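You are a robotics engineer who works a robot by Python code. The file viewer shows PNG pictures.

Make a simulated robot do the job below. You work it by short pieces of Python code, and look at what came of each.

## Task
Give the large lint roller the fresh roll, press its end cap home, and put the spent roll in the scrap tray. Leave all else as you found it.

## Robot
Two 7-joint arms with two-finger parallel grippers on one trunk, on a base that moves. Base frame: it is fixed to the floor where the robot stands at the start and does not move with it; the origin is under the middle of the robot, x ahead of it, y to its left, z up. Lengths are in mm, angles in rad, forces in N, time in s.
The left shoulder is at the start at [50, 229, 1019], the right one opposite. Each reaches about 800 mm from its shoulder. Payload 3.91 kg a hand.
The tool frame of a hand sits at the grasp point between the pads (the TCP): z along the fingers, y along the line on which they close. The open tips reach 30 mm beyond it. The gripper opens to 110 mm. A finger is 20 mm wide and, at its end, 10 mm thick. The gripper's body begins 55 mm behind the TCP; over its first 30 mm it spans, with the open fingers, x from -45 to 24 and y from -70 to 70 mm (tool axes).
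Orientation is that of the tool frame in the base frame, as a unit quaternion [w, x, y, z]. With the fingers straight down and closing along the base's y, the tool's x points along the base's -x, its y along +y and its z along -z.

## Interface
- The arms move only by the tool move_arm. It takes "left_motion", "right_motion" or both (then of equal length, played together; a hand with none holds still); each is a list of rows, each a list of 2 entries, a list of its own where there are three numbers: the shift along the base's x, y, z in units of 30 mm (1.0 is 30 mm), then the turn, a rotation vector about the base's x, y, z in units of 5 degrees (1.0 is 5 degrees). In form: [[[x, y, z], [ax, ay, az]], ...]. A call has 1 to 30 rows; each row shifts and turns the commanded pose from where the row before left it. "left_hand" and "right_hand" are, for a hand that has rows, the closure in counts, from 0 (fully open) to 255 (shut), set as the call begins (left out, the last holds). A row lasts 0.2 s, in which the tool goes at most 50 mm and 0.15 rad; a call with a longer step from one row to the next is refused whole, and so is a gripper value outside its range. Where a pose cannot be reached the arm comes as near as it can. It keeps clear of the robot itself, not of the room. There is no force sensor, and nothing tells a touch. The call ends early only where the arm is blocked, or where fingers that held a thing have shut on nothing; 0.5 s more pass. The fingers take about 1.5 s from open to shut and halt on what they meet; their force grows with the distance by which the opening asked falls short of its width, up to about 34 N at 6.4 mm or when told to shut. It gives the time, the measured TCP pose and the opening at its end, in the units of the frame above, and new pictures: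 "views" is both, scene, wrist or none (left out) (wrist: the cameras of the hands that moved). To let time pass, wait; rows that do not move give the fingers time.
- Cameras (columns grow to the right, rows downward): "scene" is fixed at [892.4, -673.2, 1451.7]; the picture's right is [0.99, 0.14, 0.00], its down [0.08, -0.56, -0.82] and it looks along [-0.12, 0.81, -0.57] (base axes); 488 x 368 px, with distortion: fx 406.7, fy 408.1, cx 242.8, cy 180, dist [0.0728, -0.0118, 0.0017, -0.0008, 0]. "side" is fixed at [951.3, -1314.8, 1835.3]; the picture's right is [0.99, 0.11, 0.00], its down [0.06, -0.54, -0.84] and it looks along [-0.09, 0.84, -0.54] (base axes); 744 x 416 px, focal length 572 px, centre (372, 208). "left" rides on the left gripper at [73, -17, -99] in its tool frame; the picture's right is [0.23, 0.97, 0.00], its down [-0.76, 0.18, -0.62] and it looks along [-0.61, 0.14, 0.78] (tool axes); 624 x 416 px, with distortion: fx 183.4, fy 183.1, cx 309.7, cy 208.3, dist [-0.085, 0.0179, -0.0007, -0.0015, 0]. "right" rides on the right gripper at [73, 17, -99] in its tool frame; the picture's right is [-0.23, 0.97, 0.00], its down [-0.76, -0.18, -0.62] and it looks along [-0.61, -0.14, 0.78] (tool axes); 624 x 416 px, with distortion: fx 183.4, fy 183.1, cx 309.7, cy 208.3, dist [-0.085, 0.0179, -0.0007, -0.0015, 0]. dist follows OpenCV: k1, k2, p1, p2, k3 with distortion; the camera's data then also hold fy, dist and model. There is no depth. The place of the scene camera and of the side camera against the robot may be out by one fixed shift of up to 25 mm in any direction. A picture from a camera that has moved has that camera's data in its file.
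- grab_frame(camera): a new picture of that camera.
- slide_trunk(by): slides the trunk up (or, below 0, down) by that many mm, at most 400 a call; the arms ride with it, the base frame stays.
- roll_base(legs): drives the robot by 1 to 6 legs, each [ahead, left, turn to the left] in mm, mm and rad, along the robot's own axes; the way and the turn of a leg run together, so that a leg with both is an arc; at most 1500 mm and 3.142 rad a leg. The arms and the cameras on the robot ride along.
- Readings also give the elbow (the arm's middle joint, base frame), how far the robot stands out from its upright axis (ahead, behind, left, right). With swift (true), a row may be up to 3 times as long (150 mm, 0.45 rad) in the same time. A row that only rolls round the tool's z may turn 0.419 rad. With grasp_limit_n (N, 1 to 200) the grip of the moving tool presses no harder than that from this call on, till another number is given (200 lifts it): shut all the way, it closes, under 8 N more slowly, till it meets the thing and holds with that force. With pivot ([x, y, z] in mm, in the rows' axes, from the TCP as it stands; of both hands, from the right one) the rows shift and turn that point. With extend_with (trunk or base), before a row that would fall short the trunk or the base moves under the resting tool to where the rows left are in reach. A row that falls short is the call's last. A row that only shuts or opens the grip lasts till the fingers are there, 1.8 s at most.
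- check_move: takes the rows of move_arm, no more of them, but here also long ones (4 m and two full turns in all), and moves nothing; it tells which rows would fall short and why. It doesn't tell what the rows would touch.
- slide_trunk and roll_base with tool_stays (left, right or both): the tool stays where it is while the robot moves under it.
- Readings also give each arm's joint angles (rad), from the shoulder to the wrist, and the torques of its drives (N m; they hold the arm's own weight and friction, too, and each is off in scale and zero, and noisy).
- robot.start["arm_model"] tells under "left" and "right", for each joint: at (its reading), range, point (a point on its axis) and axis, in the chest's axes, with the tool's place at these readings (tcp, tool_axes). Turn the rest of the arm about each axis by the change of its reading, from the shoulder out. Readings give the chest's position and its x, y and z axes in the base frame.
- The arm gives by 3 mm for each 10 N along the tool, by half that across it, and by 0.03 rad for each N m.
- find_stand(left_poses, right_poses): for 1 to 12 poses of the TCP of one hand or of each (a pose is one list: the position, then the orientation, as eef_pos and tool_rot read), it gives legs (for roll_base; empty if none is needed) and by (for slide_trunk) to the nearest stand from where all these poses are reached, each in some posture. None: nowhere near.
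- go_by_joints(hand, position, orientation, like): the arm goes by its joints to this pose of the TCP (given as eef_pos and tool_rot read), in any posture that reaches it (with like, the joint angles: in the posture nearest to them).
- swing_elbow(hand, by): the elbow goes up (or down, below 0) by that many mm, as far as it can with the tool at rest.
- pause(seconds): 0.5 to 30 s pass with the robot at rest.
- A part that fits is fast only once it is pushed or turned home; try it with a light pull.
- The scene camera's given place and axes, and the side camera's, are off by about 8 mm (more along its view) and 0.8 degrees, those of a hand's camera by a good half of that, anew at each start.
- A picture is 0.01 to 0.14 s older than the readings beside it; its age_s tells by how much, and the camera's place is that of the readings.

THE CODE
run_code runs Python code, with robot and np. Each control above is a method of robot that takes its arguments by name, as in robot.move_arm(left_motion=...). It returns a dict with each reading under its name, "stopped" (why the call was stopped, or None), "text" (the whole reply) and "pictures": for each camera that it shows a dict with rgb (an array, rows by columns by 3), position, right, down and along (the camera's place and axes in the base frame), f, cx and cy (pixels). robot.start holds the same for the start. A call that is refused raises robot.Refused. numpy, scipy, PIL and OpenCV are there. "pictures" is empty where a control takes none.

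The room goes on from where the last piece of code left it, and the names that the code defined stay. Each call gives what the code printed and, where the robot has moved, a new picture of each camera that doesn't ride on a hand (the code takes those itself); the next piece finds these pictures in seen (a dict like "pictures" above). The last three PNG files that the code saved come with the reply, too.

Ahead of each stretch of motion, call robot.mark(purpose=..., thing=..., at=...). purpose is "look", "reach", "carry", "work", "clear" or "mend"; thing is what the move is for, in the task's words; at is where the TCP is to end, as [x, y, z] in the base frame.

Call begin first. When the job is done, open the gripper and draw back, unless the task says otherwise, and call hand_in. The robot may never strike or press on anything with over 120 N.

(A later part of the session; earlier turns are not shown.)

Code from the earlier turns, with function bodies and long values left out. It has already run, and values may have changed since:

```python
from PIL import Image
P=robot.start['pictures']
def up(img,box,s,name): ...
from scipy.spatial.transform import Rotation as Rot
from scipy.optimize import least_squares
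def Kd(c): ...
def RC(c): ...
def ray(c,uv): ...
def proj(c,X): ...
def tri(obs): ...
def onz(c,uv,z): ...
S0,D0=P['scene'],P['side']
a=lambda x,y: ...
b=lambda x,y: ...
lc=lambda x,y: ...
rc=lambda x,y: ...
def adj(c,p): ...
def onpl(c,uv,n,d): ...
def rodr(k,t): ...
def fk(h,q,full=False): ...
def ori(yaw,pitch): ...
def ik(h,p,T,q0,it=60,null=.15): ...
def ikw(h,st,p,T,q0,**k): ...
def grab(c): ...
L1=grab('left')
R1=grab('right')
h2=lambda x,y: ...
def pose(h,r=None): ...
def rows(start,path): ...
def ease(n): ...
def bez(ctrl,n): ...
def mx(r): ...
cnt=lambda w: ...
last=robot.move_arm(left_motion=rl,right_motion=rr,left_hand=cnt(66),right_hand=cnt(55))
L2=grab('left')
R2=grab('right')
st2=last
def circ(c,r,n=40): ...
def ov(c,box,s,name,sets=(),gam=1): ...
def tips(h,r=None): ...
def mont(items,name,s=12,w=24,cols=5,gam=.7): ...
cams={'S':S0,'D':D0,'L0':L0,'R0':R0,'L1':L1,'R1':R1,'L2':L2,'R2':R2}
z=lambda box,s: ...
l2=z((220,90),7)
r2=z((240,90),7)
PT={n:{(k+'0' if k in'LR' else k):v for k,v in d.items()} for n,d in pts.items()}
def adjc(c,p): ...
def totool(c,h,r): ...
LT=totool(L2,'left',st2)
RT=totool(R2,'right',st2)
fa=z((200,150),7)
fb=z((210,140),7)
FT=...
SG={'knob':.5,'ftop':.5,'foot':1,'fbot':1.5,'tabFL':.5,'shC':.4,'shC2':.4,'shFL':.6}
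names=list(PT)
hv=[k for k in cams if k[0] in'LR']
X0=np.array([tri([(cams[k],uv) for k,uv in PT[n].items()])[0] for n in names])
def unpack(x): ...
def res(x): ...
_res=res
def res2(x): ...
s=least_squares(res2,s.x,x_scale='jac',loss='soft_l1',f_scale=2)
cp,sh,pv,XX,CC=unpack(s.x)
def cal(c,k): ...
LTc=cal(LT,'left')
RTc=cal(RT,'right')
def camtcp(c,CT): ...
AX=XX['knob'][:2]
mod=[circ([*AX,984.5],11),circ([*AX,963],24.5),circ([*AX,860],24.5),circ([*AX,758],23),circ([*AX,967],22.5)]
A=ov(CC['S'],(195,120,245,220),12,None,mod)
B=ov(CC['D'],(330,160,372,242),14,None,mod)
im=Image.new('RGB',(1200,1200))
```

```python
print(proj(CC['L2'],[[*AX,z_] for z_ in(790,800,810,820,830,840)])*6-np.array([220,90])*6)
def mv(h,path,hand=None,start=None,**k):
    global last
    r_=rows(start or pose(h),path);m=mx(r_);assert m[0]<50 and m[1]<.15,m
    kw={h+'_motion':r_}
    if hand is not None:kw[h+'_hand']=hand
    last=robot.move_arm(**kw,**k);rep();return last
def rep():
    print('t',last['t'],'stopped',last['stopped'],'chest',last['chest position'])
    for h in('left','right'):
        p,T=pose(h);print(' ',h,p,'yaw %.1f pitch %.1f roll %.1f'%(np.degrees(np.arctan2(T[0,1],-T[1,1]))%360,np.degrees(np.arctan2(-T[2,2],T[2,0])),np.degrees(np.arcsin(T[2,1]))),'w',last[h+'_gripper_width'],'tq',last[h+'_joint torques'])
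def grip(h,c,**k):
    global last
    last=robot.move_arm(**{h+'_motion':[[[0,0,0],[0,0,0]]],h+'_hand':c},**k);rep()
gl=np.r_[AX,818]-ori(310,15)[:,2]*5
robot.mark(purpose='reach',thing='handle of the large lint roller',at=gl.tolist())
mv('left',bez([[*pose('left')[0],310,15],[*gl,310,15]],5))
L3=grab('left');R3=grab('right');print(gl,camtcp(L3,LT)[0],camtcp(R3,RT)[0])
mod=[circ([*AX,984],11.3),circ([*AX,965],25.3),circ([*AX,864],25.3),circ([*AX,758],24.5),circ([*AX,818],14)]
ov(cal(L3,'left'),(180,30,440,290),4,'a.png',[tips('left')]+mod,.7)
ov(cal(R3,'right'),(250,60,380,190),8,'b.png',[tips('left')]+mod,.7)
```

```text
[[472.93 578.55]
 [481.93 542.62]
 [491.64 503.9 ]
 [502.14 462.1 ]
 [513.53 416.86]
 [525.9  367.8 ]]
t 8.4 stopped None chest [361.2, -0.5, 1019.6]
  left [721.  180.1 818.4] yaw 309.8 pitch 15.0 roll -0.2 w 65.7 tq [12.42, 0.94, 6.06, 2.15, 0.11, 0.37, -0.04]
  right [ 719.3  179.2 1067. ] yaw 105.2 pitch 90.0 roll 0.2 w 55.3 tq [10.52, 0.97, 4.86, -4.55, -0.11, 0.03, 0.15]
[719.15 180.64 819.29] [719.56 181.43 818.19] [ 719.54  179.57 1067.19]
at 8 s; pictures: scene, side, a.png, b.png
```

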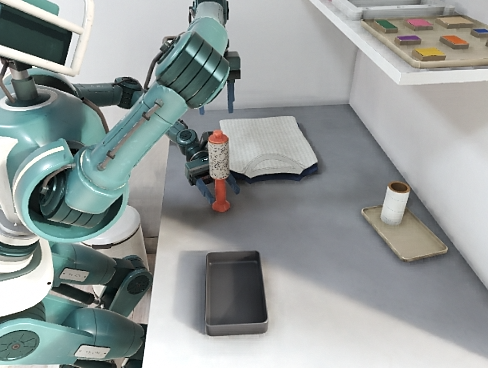

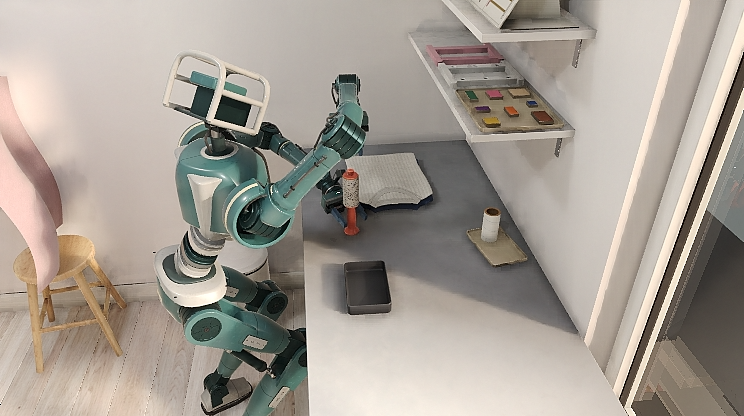

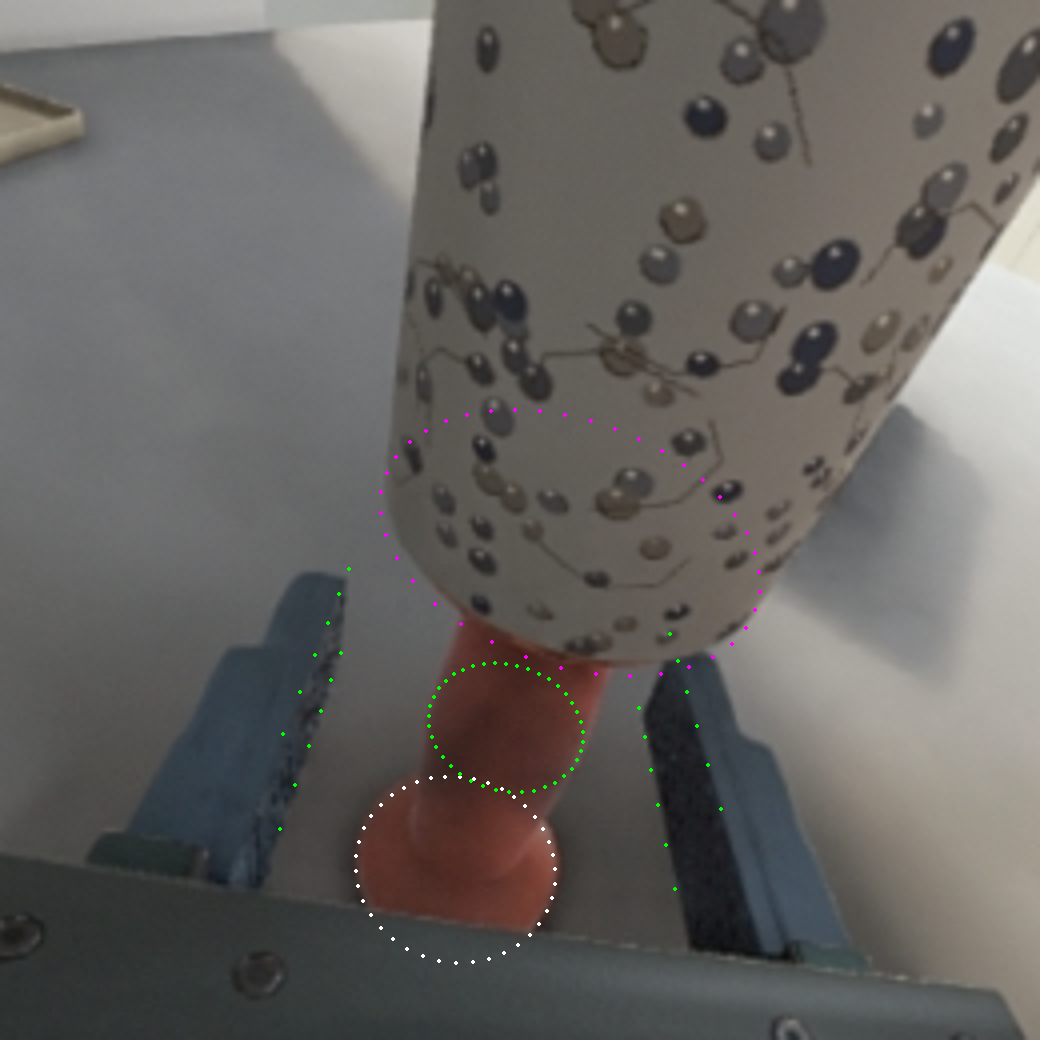

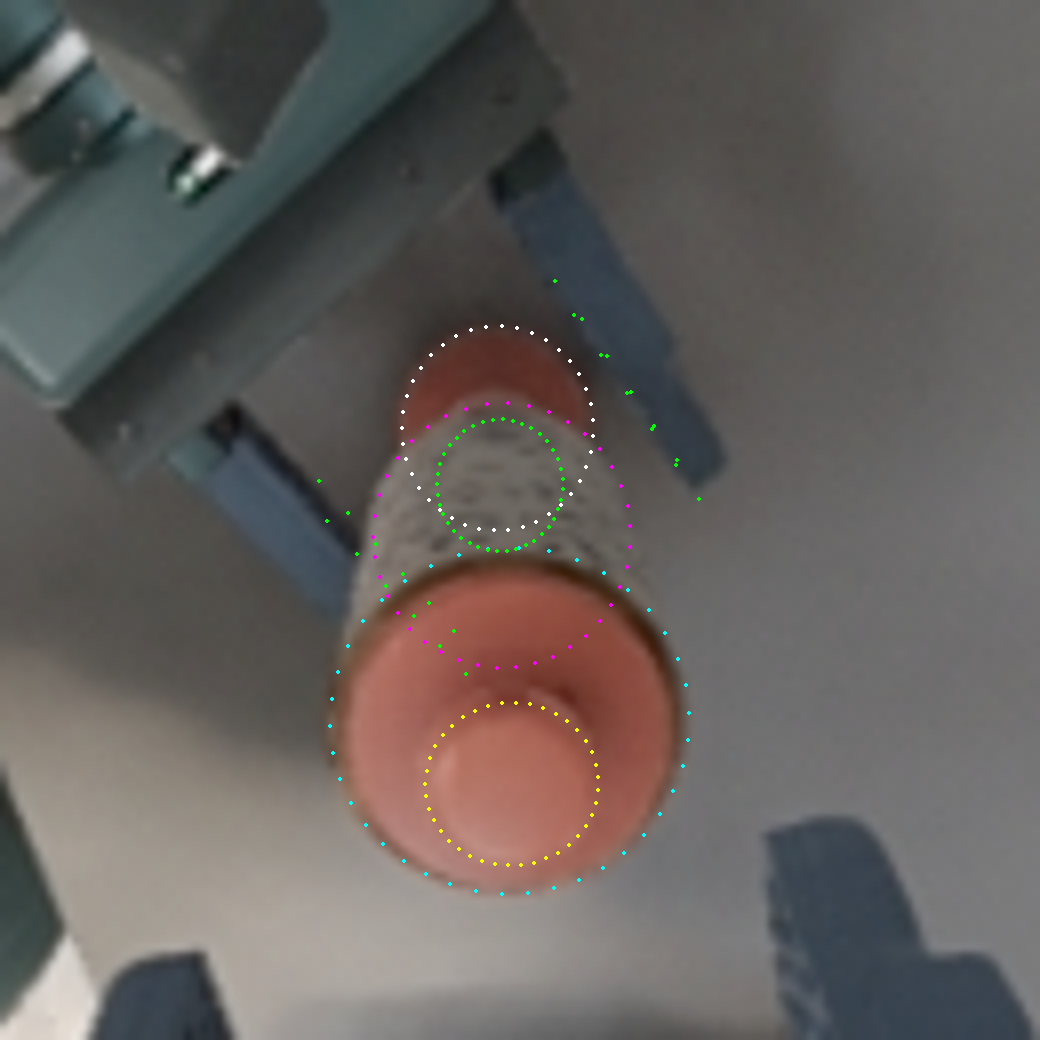

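```python
grip('left',255)
L4=grab('left');R4=grab('right');print(camtcp(L4,LT)[0],camtcp(R4,RT)[0])
ov(cal(L4,'left'),(180,30,440,290),4,'a.png',[tips('left')]+mod,.7)
ov(cal(R4,'right'),(250,60,380,190),8,'b.png',[tips('left')]+mod,.7)
```

```text
t 9.3 stopped None chest [361.3, -0.5, 1019.6]
  left [721.1 180.3 818.5] yaw 309.8 pitch 14.7 roll -0.0 w 27.6 tq [12.79, 0.33, 6.21, 2.14, 0.12, 0.34, -0.01]
  right [ 719.4  179.1 1067. ] yaw 105.2 pitch 90.0 roll 0.2 w 55.3 tq [10.72, 0.69, 4.74, -4.48, -0.12, 0.07, 0.1]
[719.84 181.14 818.02] [ 719.7   179.59 1067.18]
at 9 s; pictures: scene, side, a.png, b.png
```

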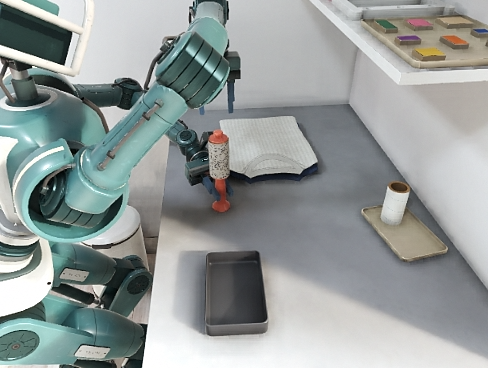

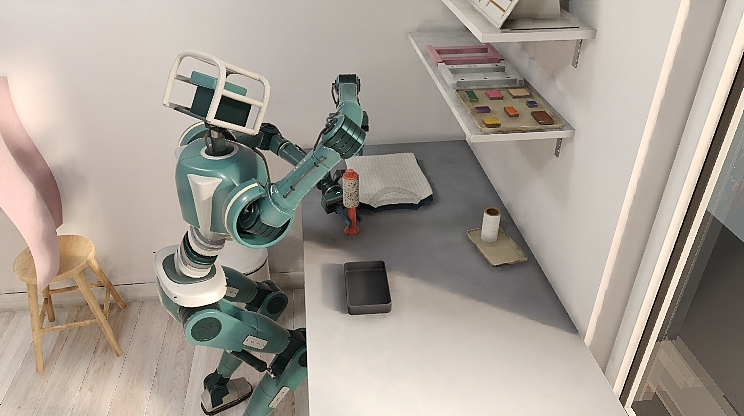

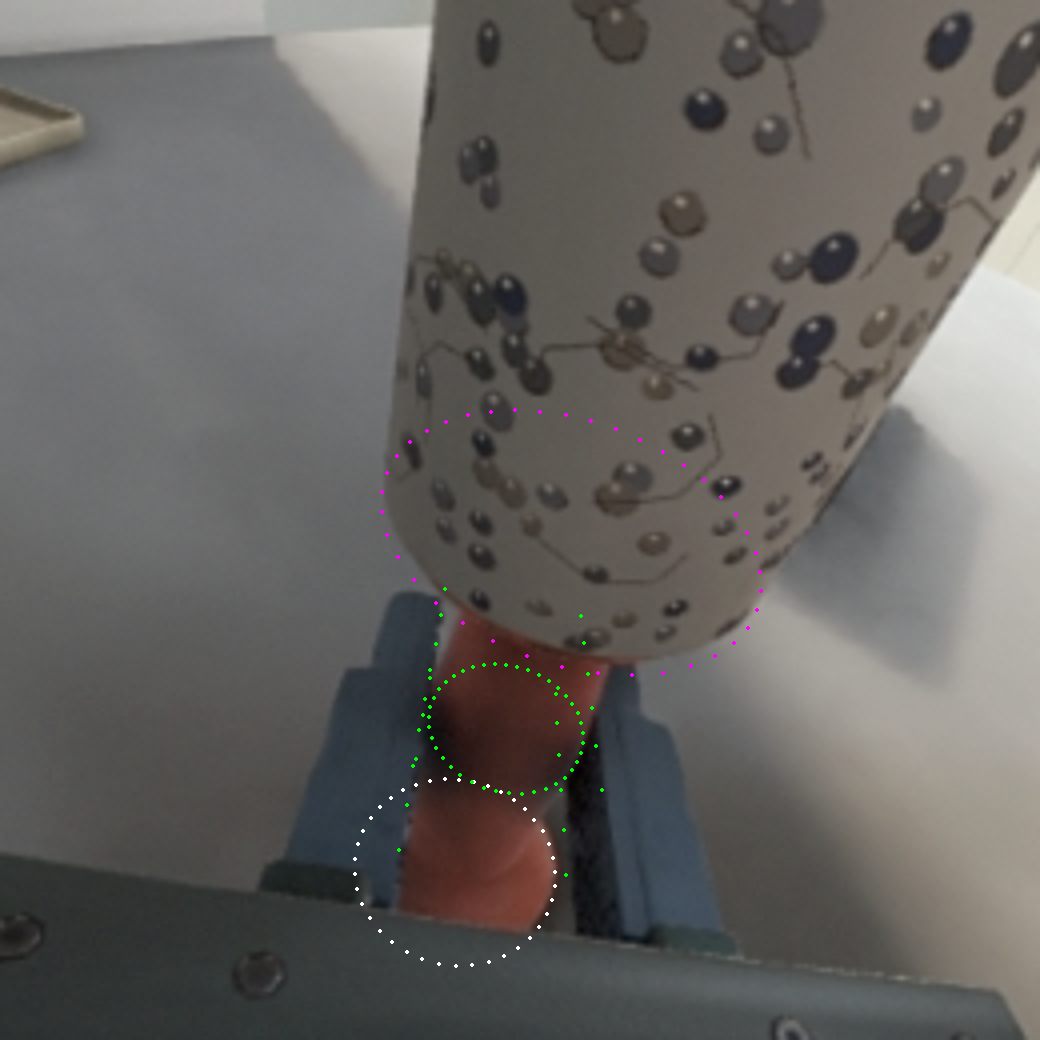

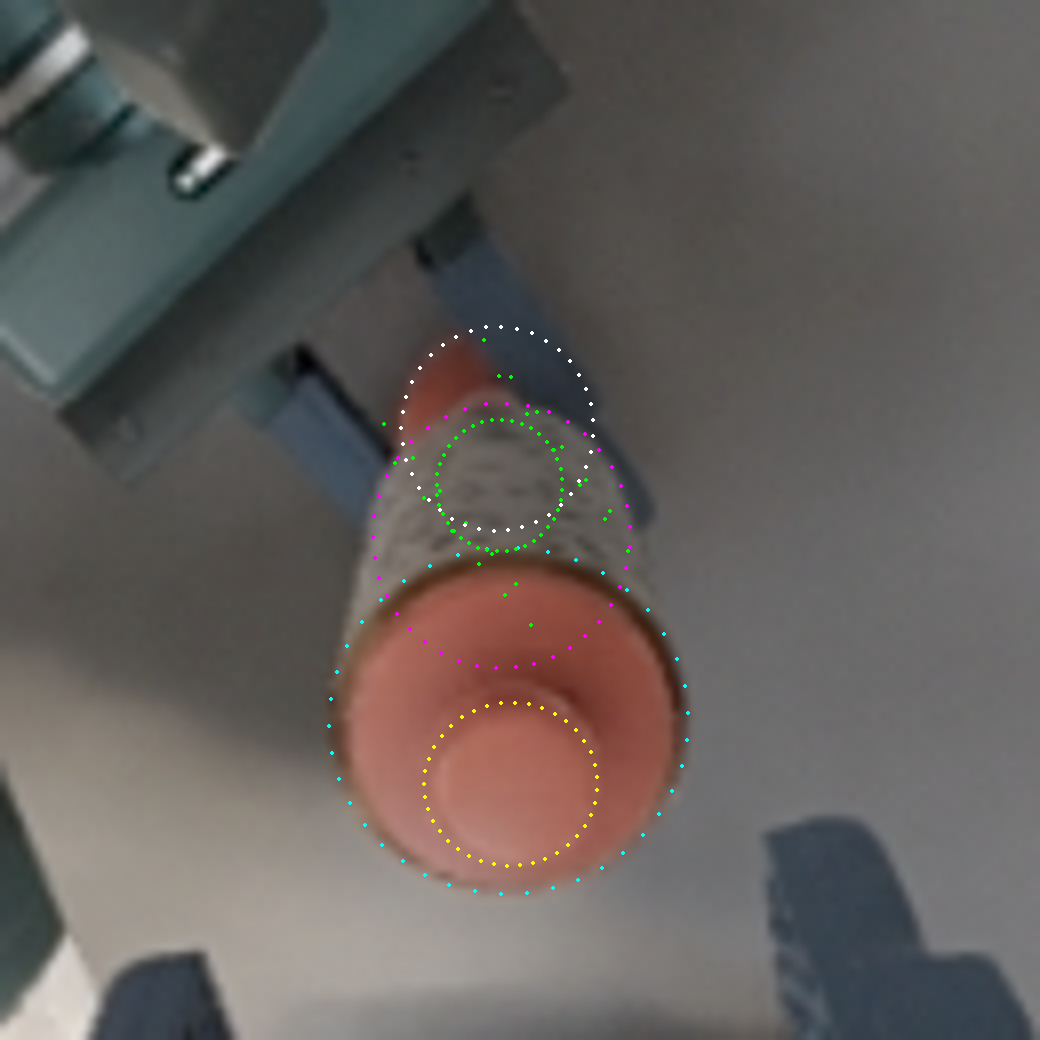

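```python
gc=np.r_[722.4,177,1001]
robot.mark(purpose='reach',thing='end cap',at=gc.tolist())
cur=np.array([719.5,179.3,1067.1,105,90])
def go(ctrl,n,hand=None,**k):
    global cur
    st_=(cur[:3],ori(cur[3],cur[4]));r_=mv('right',bez([cur]+list(ctrl),n),hand,start=st_,**k);cur=np.array(ctrl[-1],float);return r_
go([[*gc,105,90]],5,cnt(48))
R5=grab('right');print(camtcp(R5,RT)[0])
mod=[circ([*AX,984],11.3),circ([*AX,965],25),circ([*AX,968],23)]
ov(cal(R5,'right'),(250,130,380,240),9,'a.png',[tips('right')]+mod,.7)
ov(cal(grab('scene'),'scene'),(180,90,260,170),12,'b.png',[tips('right')]+mod)
```

```text
t 10.9 stopped None chest [361.3, -0.5, 1019.4]
  left [721.1 180.1 818.5] yaw 309.8 pitch 14.7 roll -0.0 w 27.6 tq [13.04, 0.45, 6.22, 2.16, 0.1, 0.39, -0.02]
  right [ 721.   176.4 1000.5] yaw 105.2 pitch 90.0 roll 0.2 w 48.1 tq [11.3, 0.88, 5.0, -4.08, -0.14, 0.06, 0.14]
[ 721.31  176.81 1002.75]
at 11 s; pictures: scene, side, a.png, b.png
```

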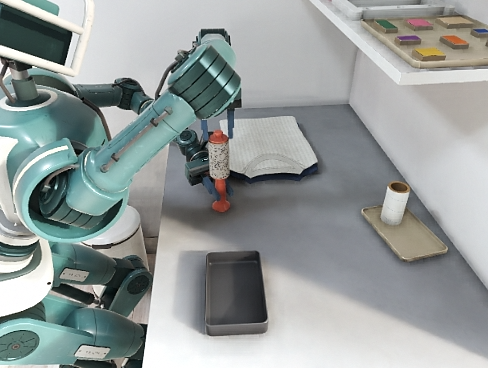

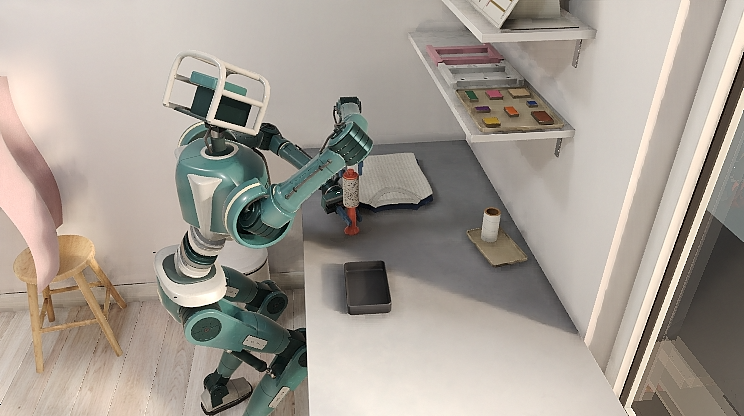

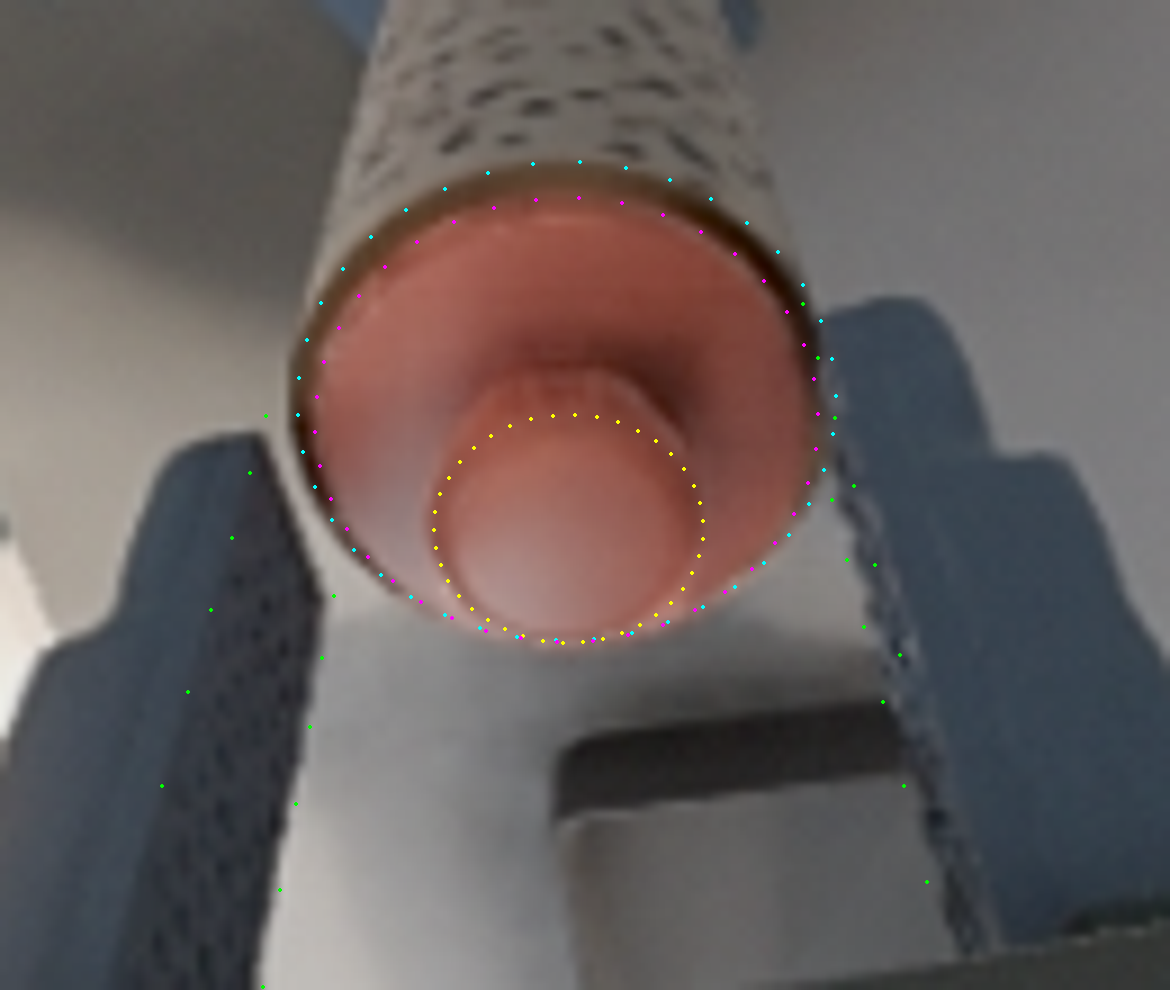

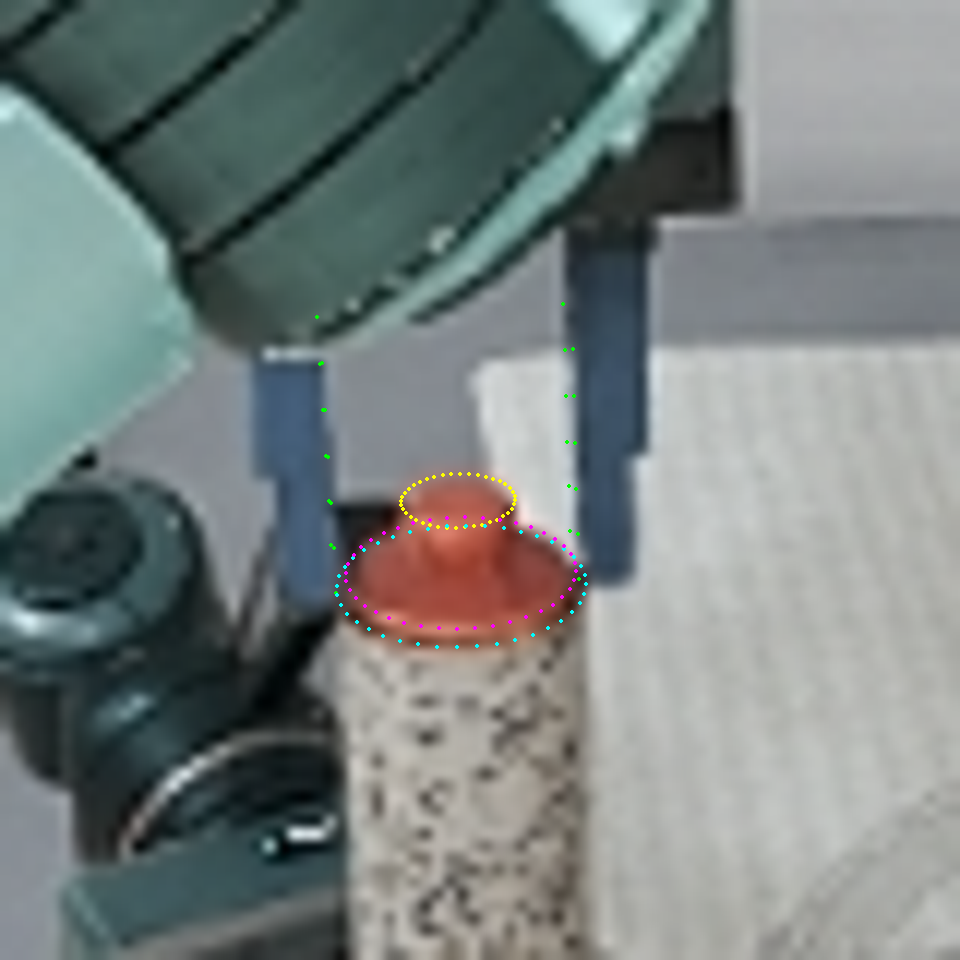

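```python
grip('right',255)
R6=grab('right');L6=grab('left');print(camtcp(R6,RT)[0]);st6=last
ov(cal(R6,'right'),(250,130,380,240),9,'a.png',mod,.7)
ov(cal(L6,'left'),(180,30,440,290),3,'b.png',[circ([*AX,866],25),circ([*AX,758],24.5)],.7)
```

```text
t 11.9 stopped None chest [361.2, -0.5, 1019.5]
  left [720.9 180.1 818.4] yaw 310.0 pitch 14.6 roll -0.1 w 27.6 tq [12.96, 0.43, 6.24, 2.07, 0.21, 0.42, 0.04]
  right [ 722.6  176.2 1004. ] yaw 105.2 pitch 89.9 roll 0.1 w 21.0 tq [9.48, 0.43, 4.36, -3.73, 0.07, 0.05, 0.09]
[ 722.77  176.42 1000.94]
at 12 s; pictures: scene, side, a.png, b.png
```

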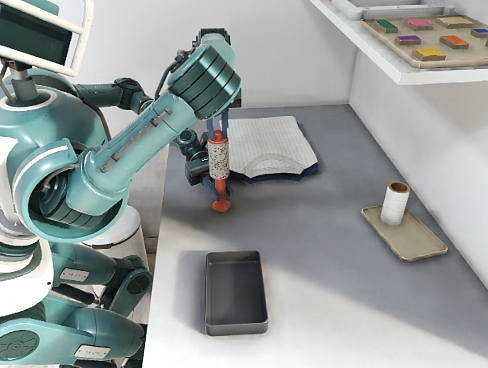

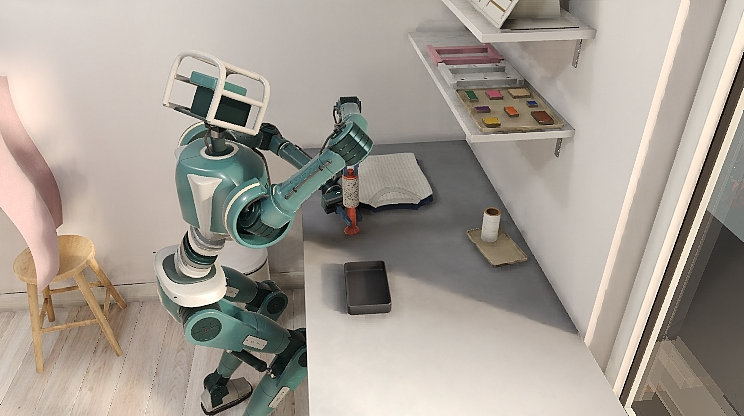

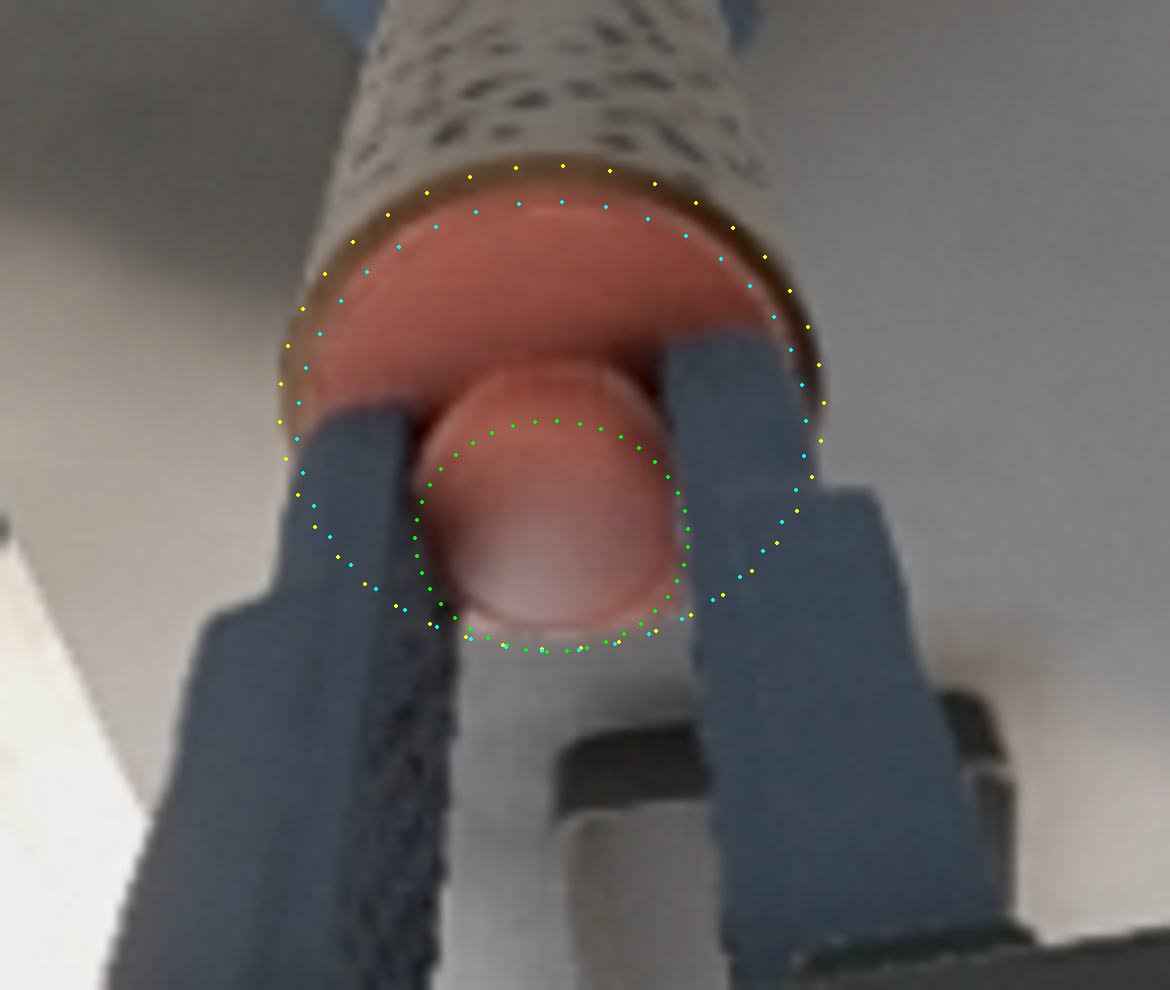

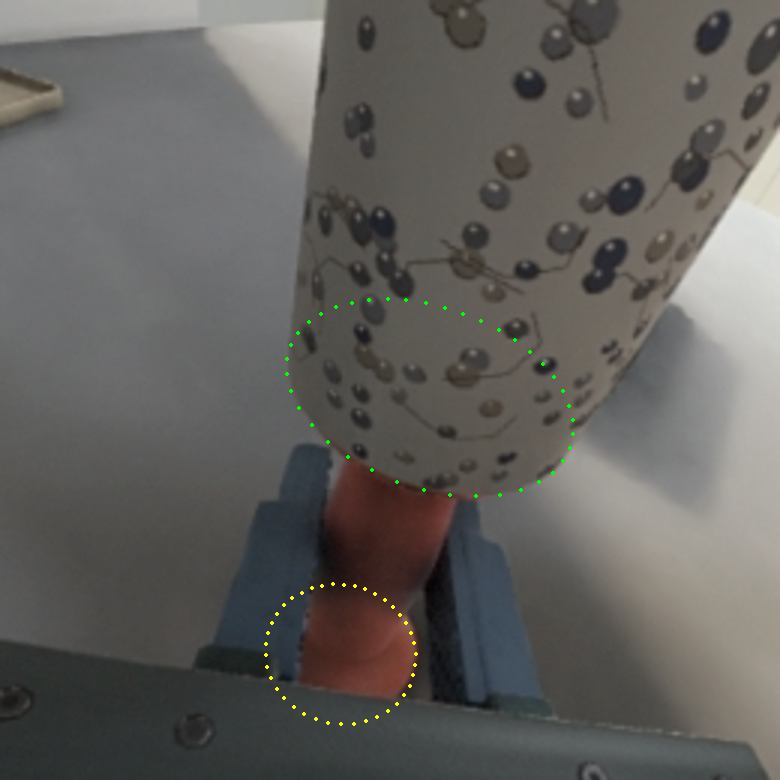

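```python
robot.mark(purpose='work',thing='end cap',at=[722.4,177,1056])
def gz(zs,hand=None,**k):
    global cur
    T=ori(cur[3],cur[4]);r_=mv('right',[(np.r_[cur[:2],z_],T) for z_ in zs],hand,start=(cur[:3].copy(),T),**k);cur[2]=zs[-1];return r_
gz([1004,1008,1012,1017,1023,1031,1041,1050,1056])
R7=grab('right');L7=grab('left');S7=grab('scene');D7=grab('side');print(camtcp(R7,RT)[0])
ov(cal(R7,'right'),(250,100,380,230),8,'a.png',[],.7)
A=ov(cal(S7,'scene'),(190,90,250,190),11,None,[]);B=ov(cal(D7,'side'),(330,140,372,220),14,None,[])
def side(A,B,n):
    im=Image.new('RGB',(A.width+B.width,max(A.height,B.height)));im.paste(A,(0,0));im.paste(B,(A.width,0));im.save(n)
side(A,B,'b.png')
ov(cal(L7,'left'),(180,30,440,290),3,'c.png',[circ([*AX,866],25),circ([*AX,758],24.5)],.7)
```

```text
t 14.1 stopped None chest [361.2, -0.5, 1019.4]
  left [721.1 180.2 818.4] yaw 309.6 pitch 14.6 roll -0.0 w 27.6 tq [12.75, 0.31, 6.41, 2.13, 0.12, 0.36, -0.01]
  right [ 721.8  174.8 1059.5] yaw 105.3 pitch 89.9 roll 0.1 w 20.9 tq [10.73, 0.29, 4.71, -4.49, -0.11, 0.07, 0.1]
[ 723.49  175.51 1057.04]
at 14 s; pictures: scene, side, a.png, b.png, c.png
```

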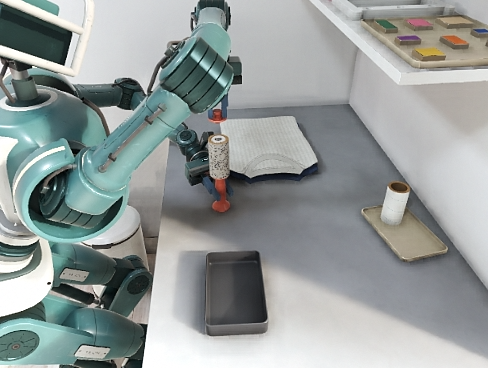

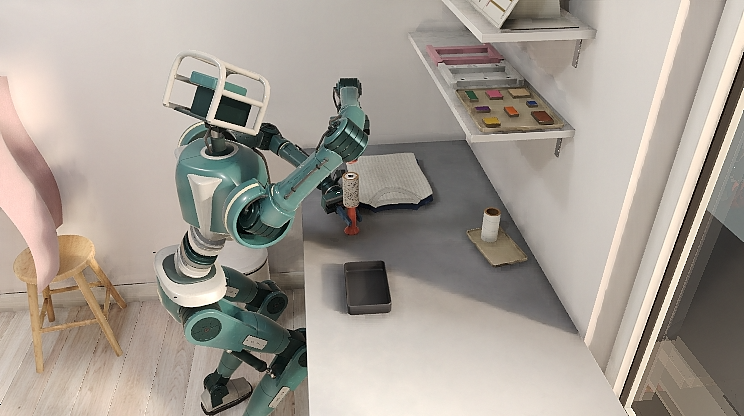

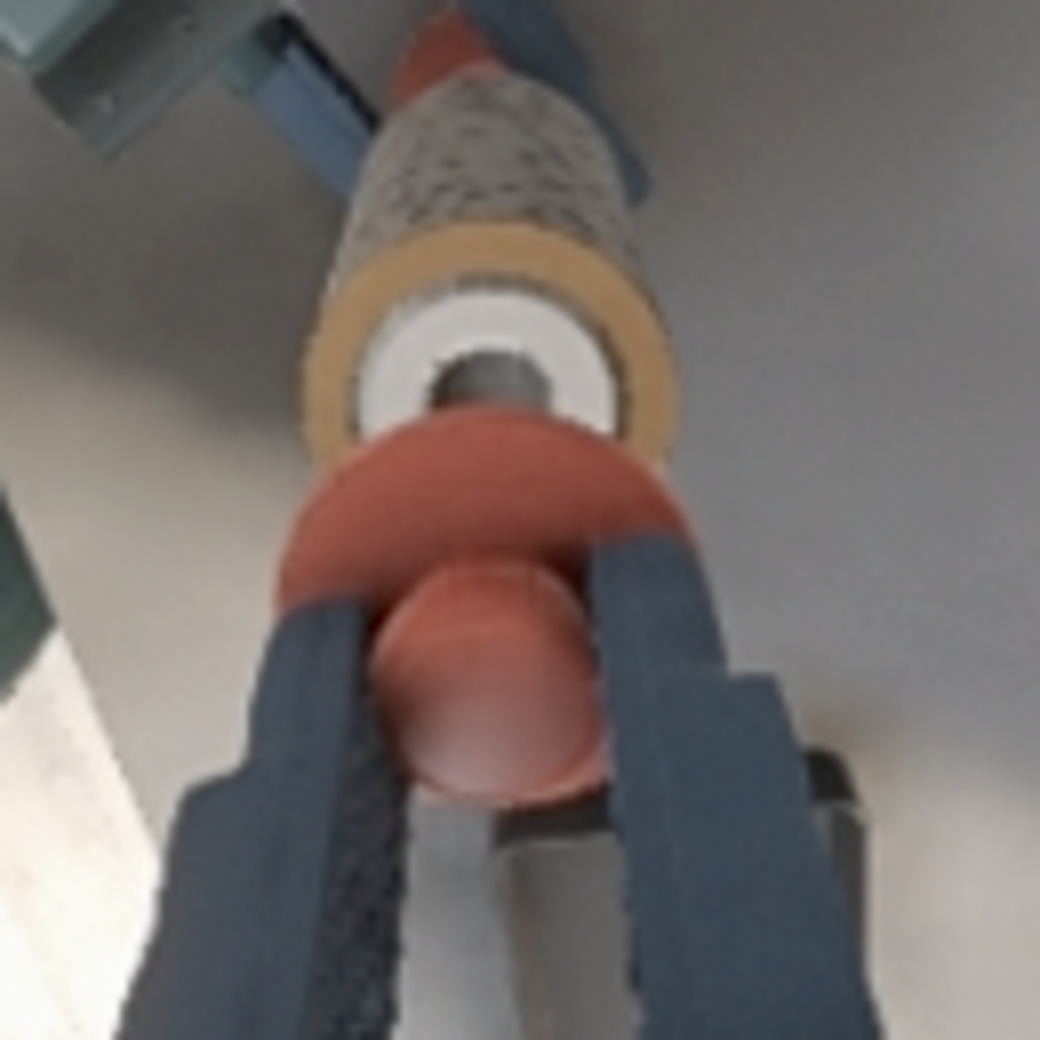

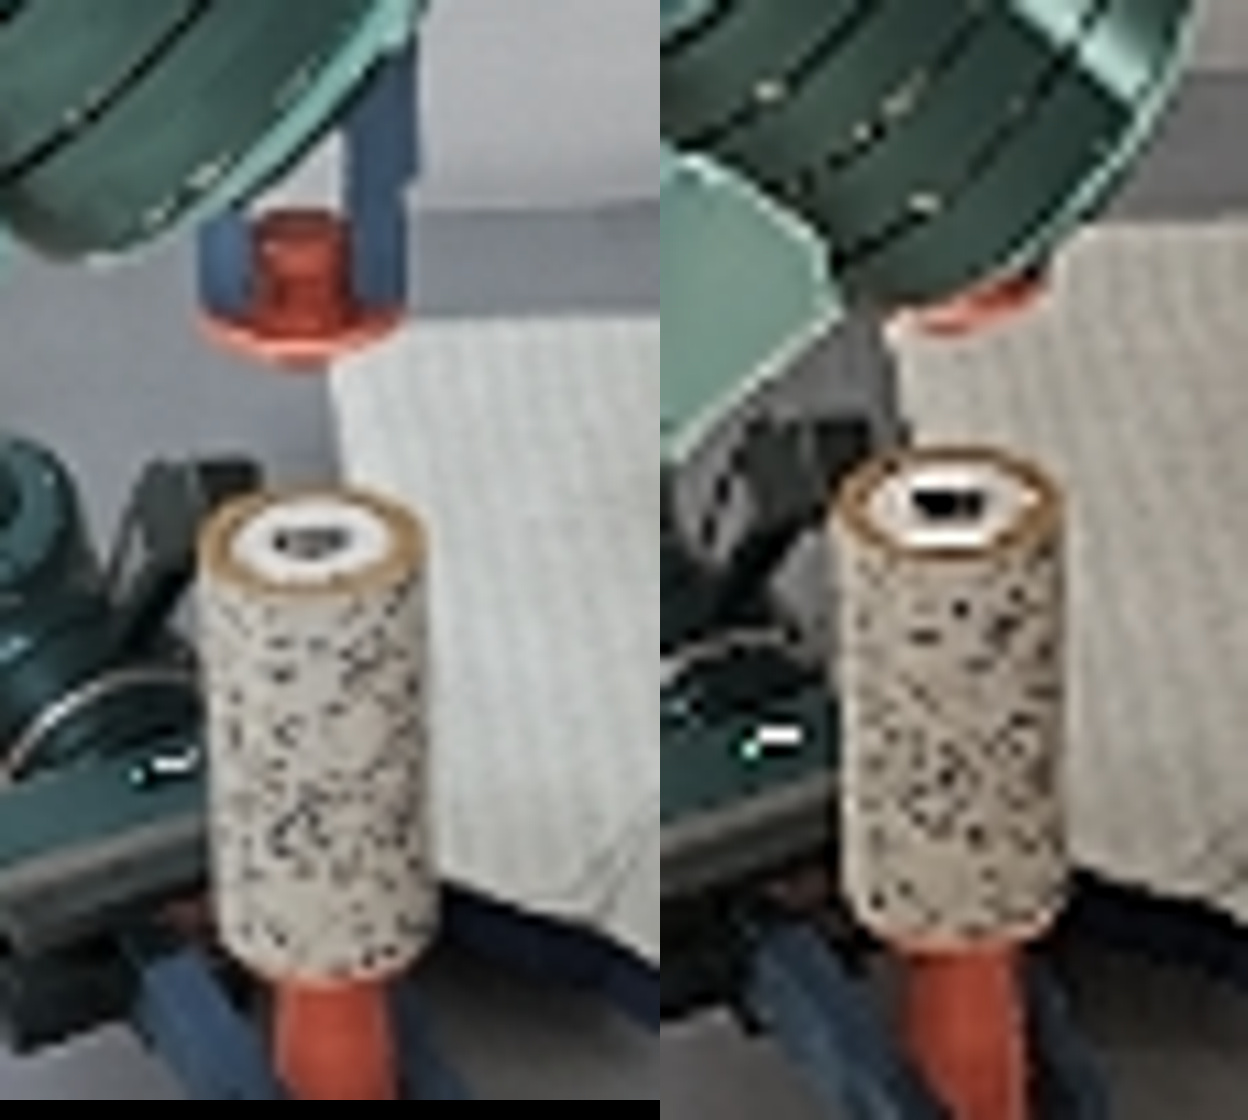

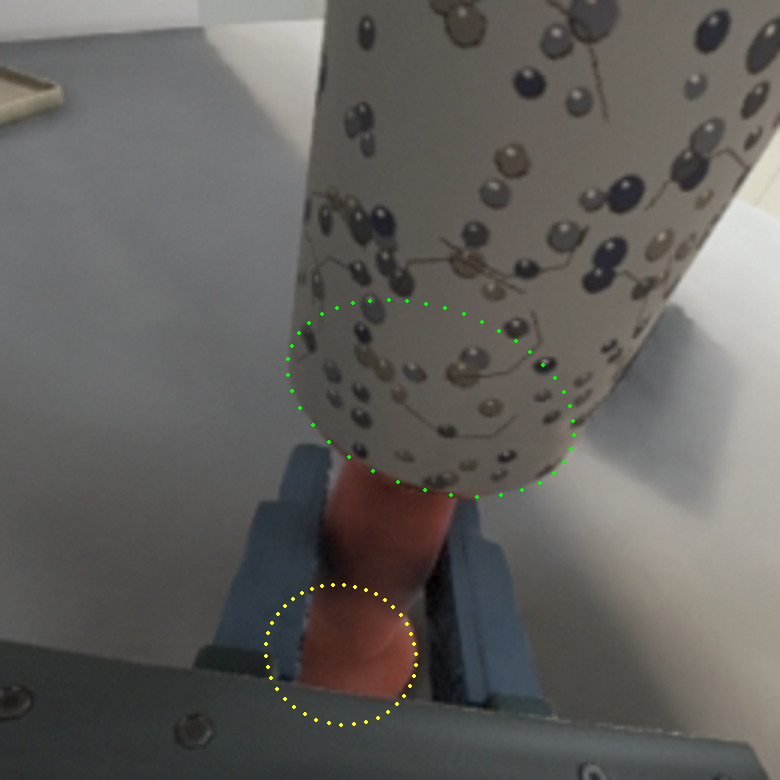

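```python
print(proj(cal(L7,'left'),[[870,165,z_] for z_ in(757,820,850,870)]))
robot.mark(purpose='carry',thing='end cap',at=[870,165,803])
go([[860,166,1062,105,90],[870,165,1020,105,90],[870,165,890,105,90]],11)
R8=grab('right');L8=grab('left');S8=grab('scene');print(camtcp(R8,RT)[0]);st8=last
capm=lambda p:[circ(np.array(p)+[0,0,-18],11.3),circ(np.array(p)+[0,0,-34],23),circ(np.array(p)+[0,0,-46],7)]
u=proj(cal(L8,'left'),[870,165,856])[0].astype(int);print(u)
ov(cal(L8,'left'),(u[0]-50,max(0,u[1]-40),u[0]+50,u[1]+40),11,'a.png',capm(cur[:3])+[tips('right')],.7)
ov(cal(L8,'left'),(u[0]-50,max(0,u[1]-40),u[0]+50,u[1]+40),11,'c.png',[],.7)
u=proj(cal(S8,'scene'),[870,165,856])[0].astype(int)
ov(cal(S8,'scene'),(u[0]-30,u[1]-30,u[0]+30,u[1]+30),12,'b.png',capm(cur[:3]))
```

```text
[[220.44 157.93]
 [211.32 108.97]
 [205.53  76.3 ]
 [200.75  49.31]]
t 16.8 stopped None chest [361.1, -0.9, 1018.7]
  left [721.1 180.2 818.4] yaw 309.5 pitch 14.6 roll 0.1 w 27.6 tq [12.09, 0.23, 6.68, 2.0, 0.12, 0.4, -0.06]
  right [869.5 165.4 889.7] yaw 105.3 pitch 89.9 roll 0.1 w 20.9 tq [14.04, -0.43, 5.82, -2.93, -0.09, 0.1, 0.12]
[870.27 166.13 888.3 ]
[204  68]
at 17 s; pictures: scene, side, a.png, c.png, b.png
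```

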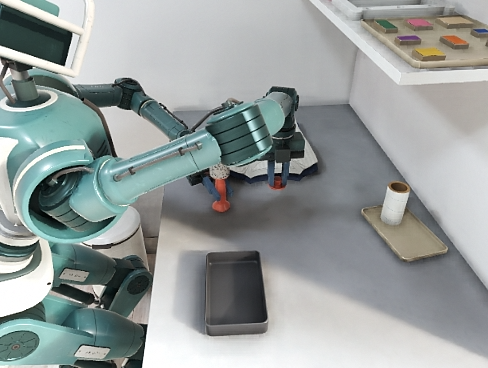

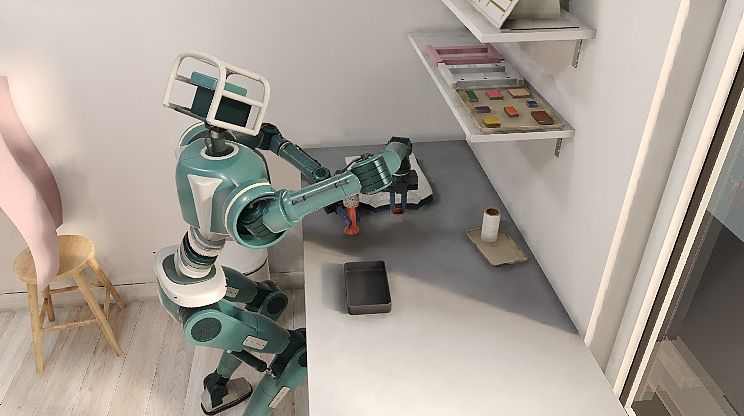

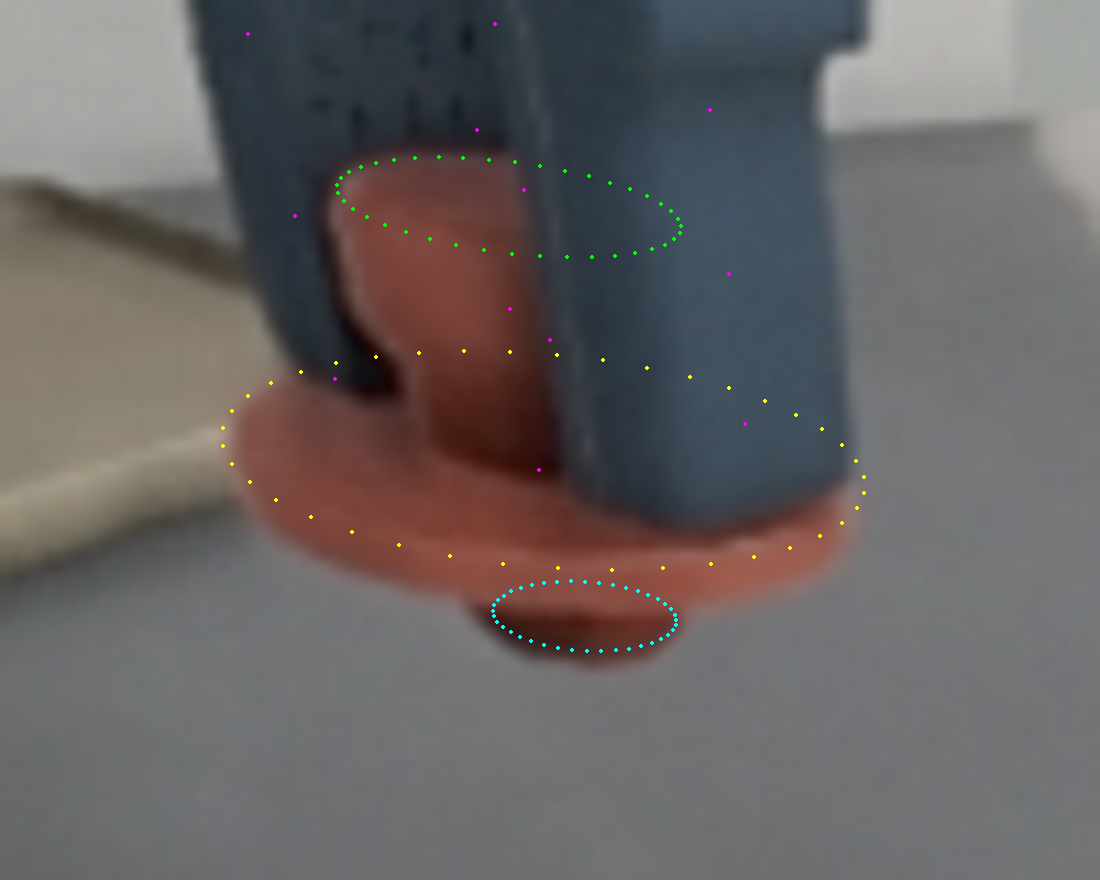

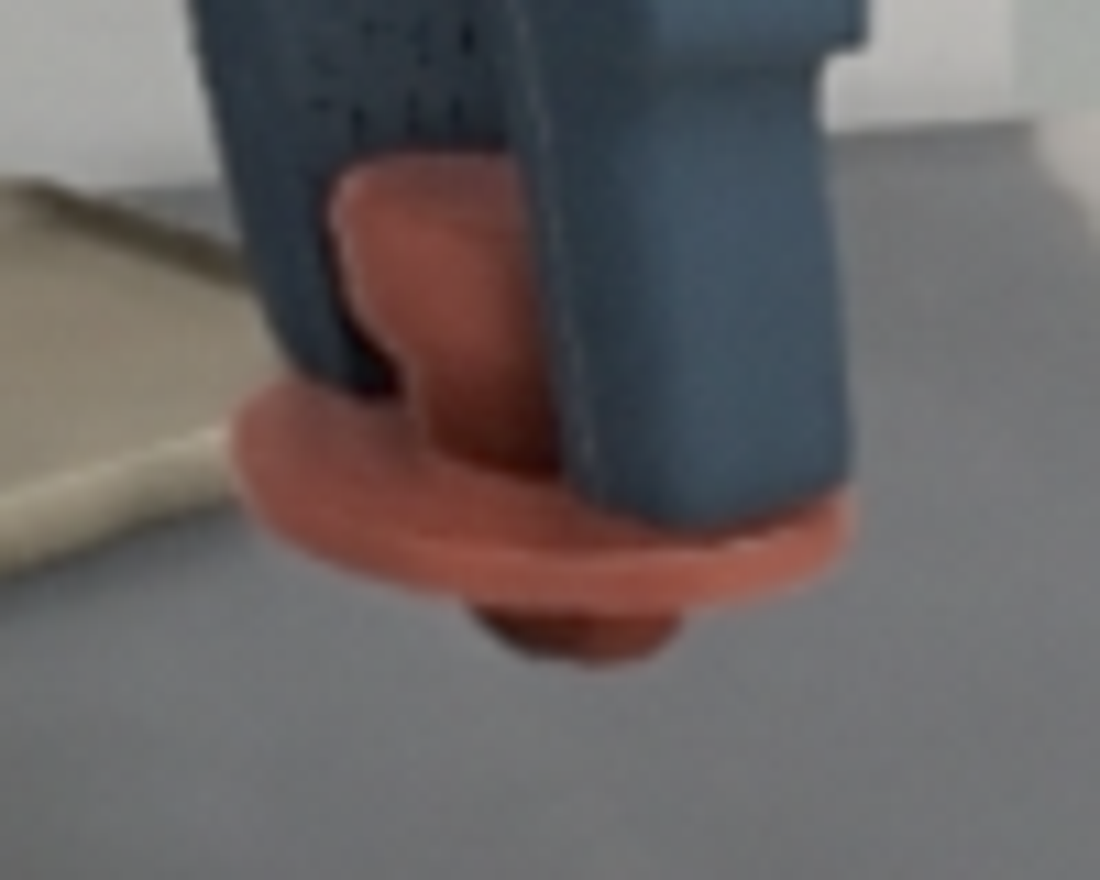

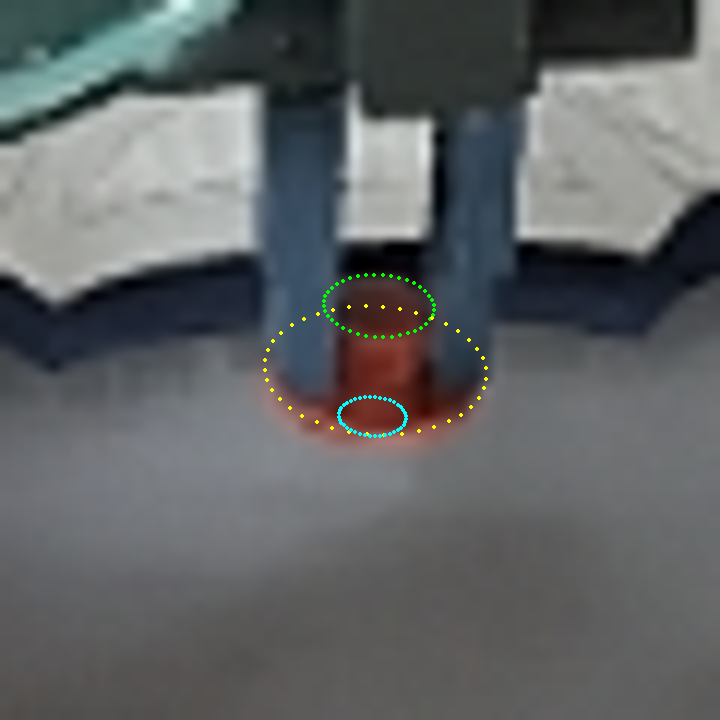

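```python
gz([875,850,828,814,807,804.5,803.5])
R9=grab('right');L9=grab('left');print(camtcp(R9,RT)[0]);st9=last
capm=lambda p:[circ(np.array(p)+[0,0,-18],11.3),circ(np.array(p)+[0,0,-34],23),circ(np.array(p)+[0,0,-47.5],6)]
u=proj(cal(L9,'left'),[870,165,770])[0].astype(int);print(u)
ov(cal(L9,'left'),(u[0]-40,max(0,u[1]-35),u[0]+40,u[1]+35),11,'a.png',capm(cur[:3]),.7)
side(ov(R8,(270,140,360,220),8,None,[],.7),ov(R9,(270,140,360,220),8,None,[],.7),'b.png')
```

```text
t 18.6 stopped None chest [359.8, -0.5, 1019.0]
  left [721.1 180.1 818.4] yaw 309.6 pitch 14.6 roll -0.0 w 27.6 tq [12.38, 0.38, 6.55, 2.11, 0.14, 0.39, -0.03]
  right [870.8 165.3 804.5] yaw 105.3 pitch 89.9 roll 0.1 w 20.9 tq [13.96, -0.61, 5.75, -2.26, -0.22, -0.05, 0.14]
[869.83 165.62 805.88]
[218 149]
at 19 s; pictures: scene, side, a.png, b.png
```

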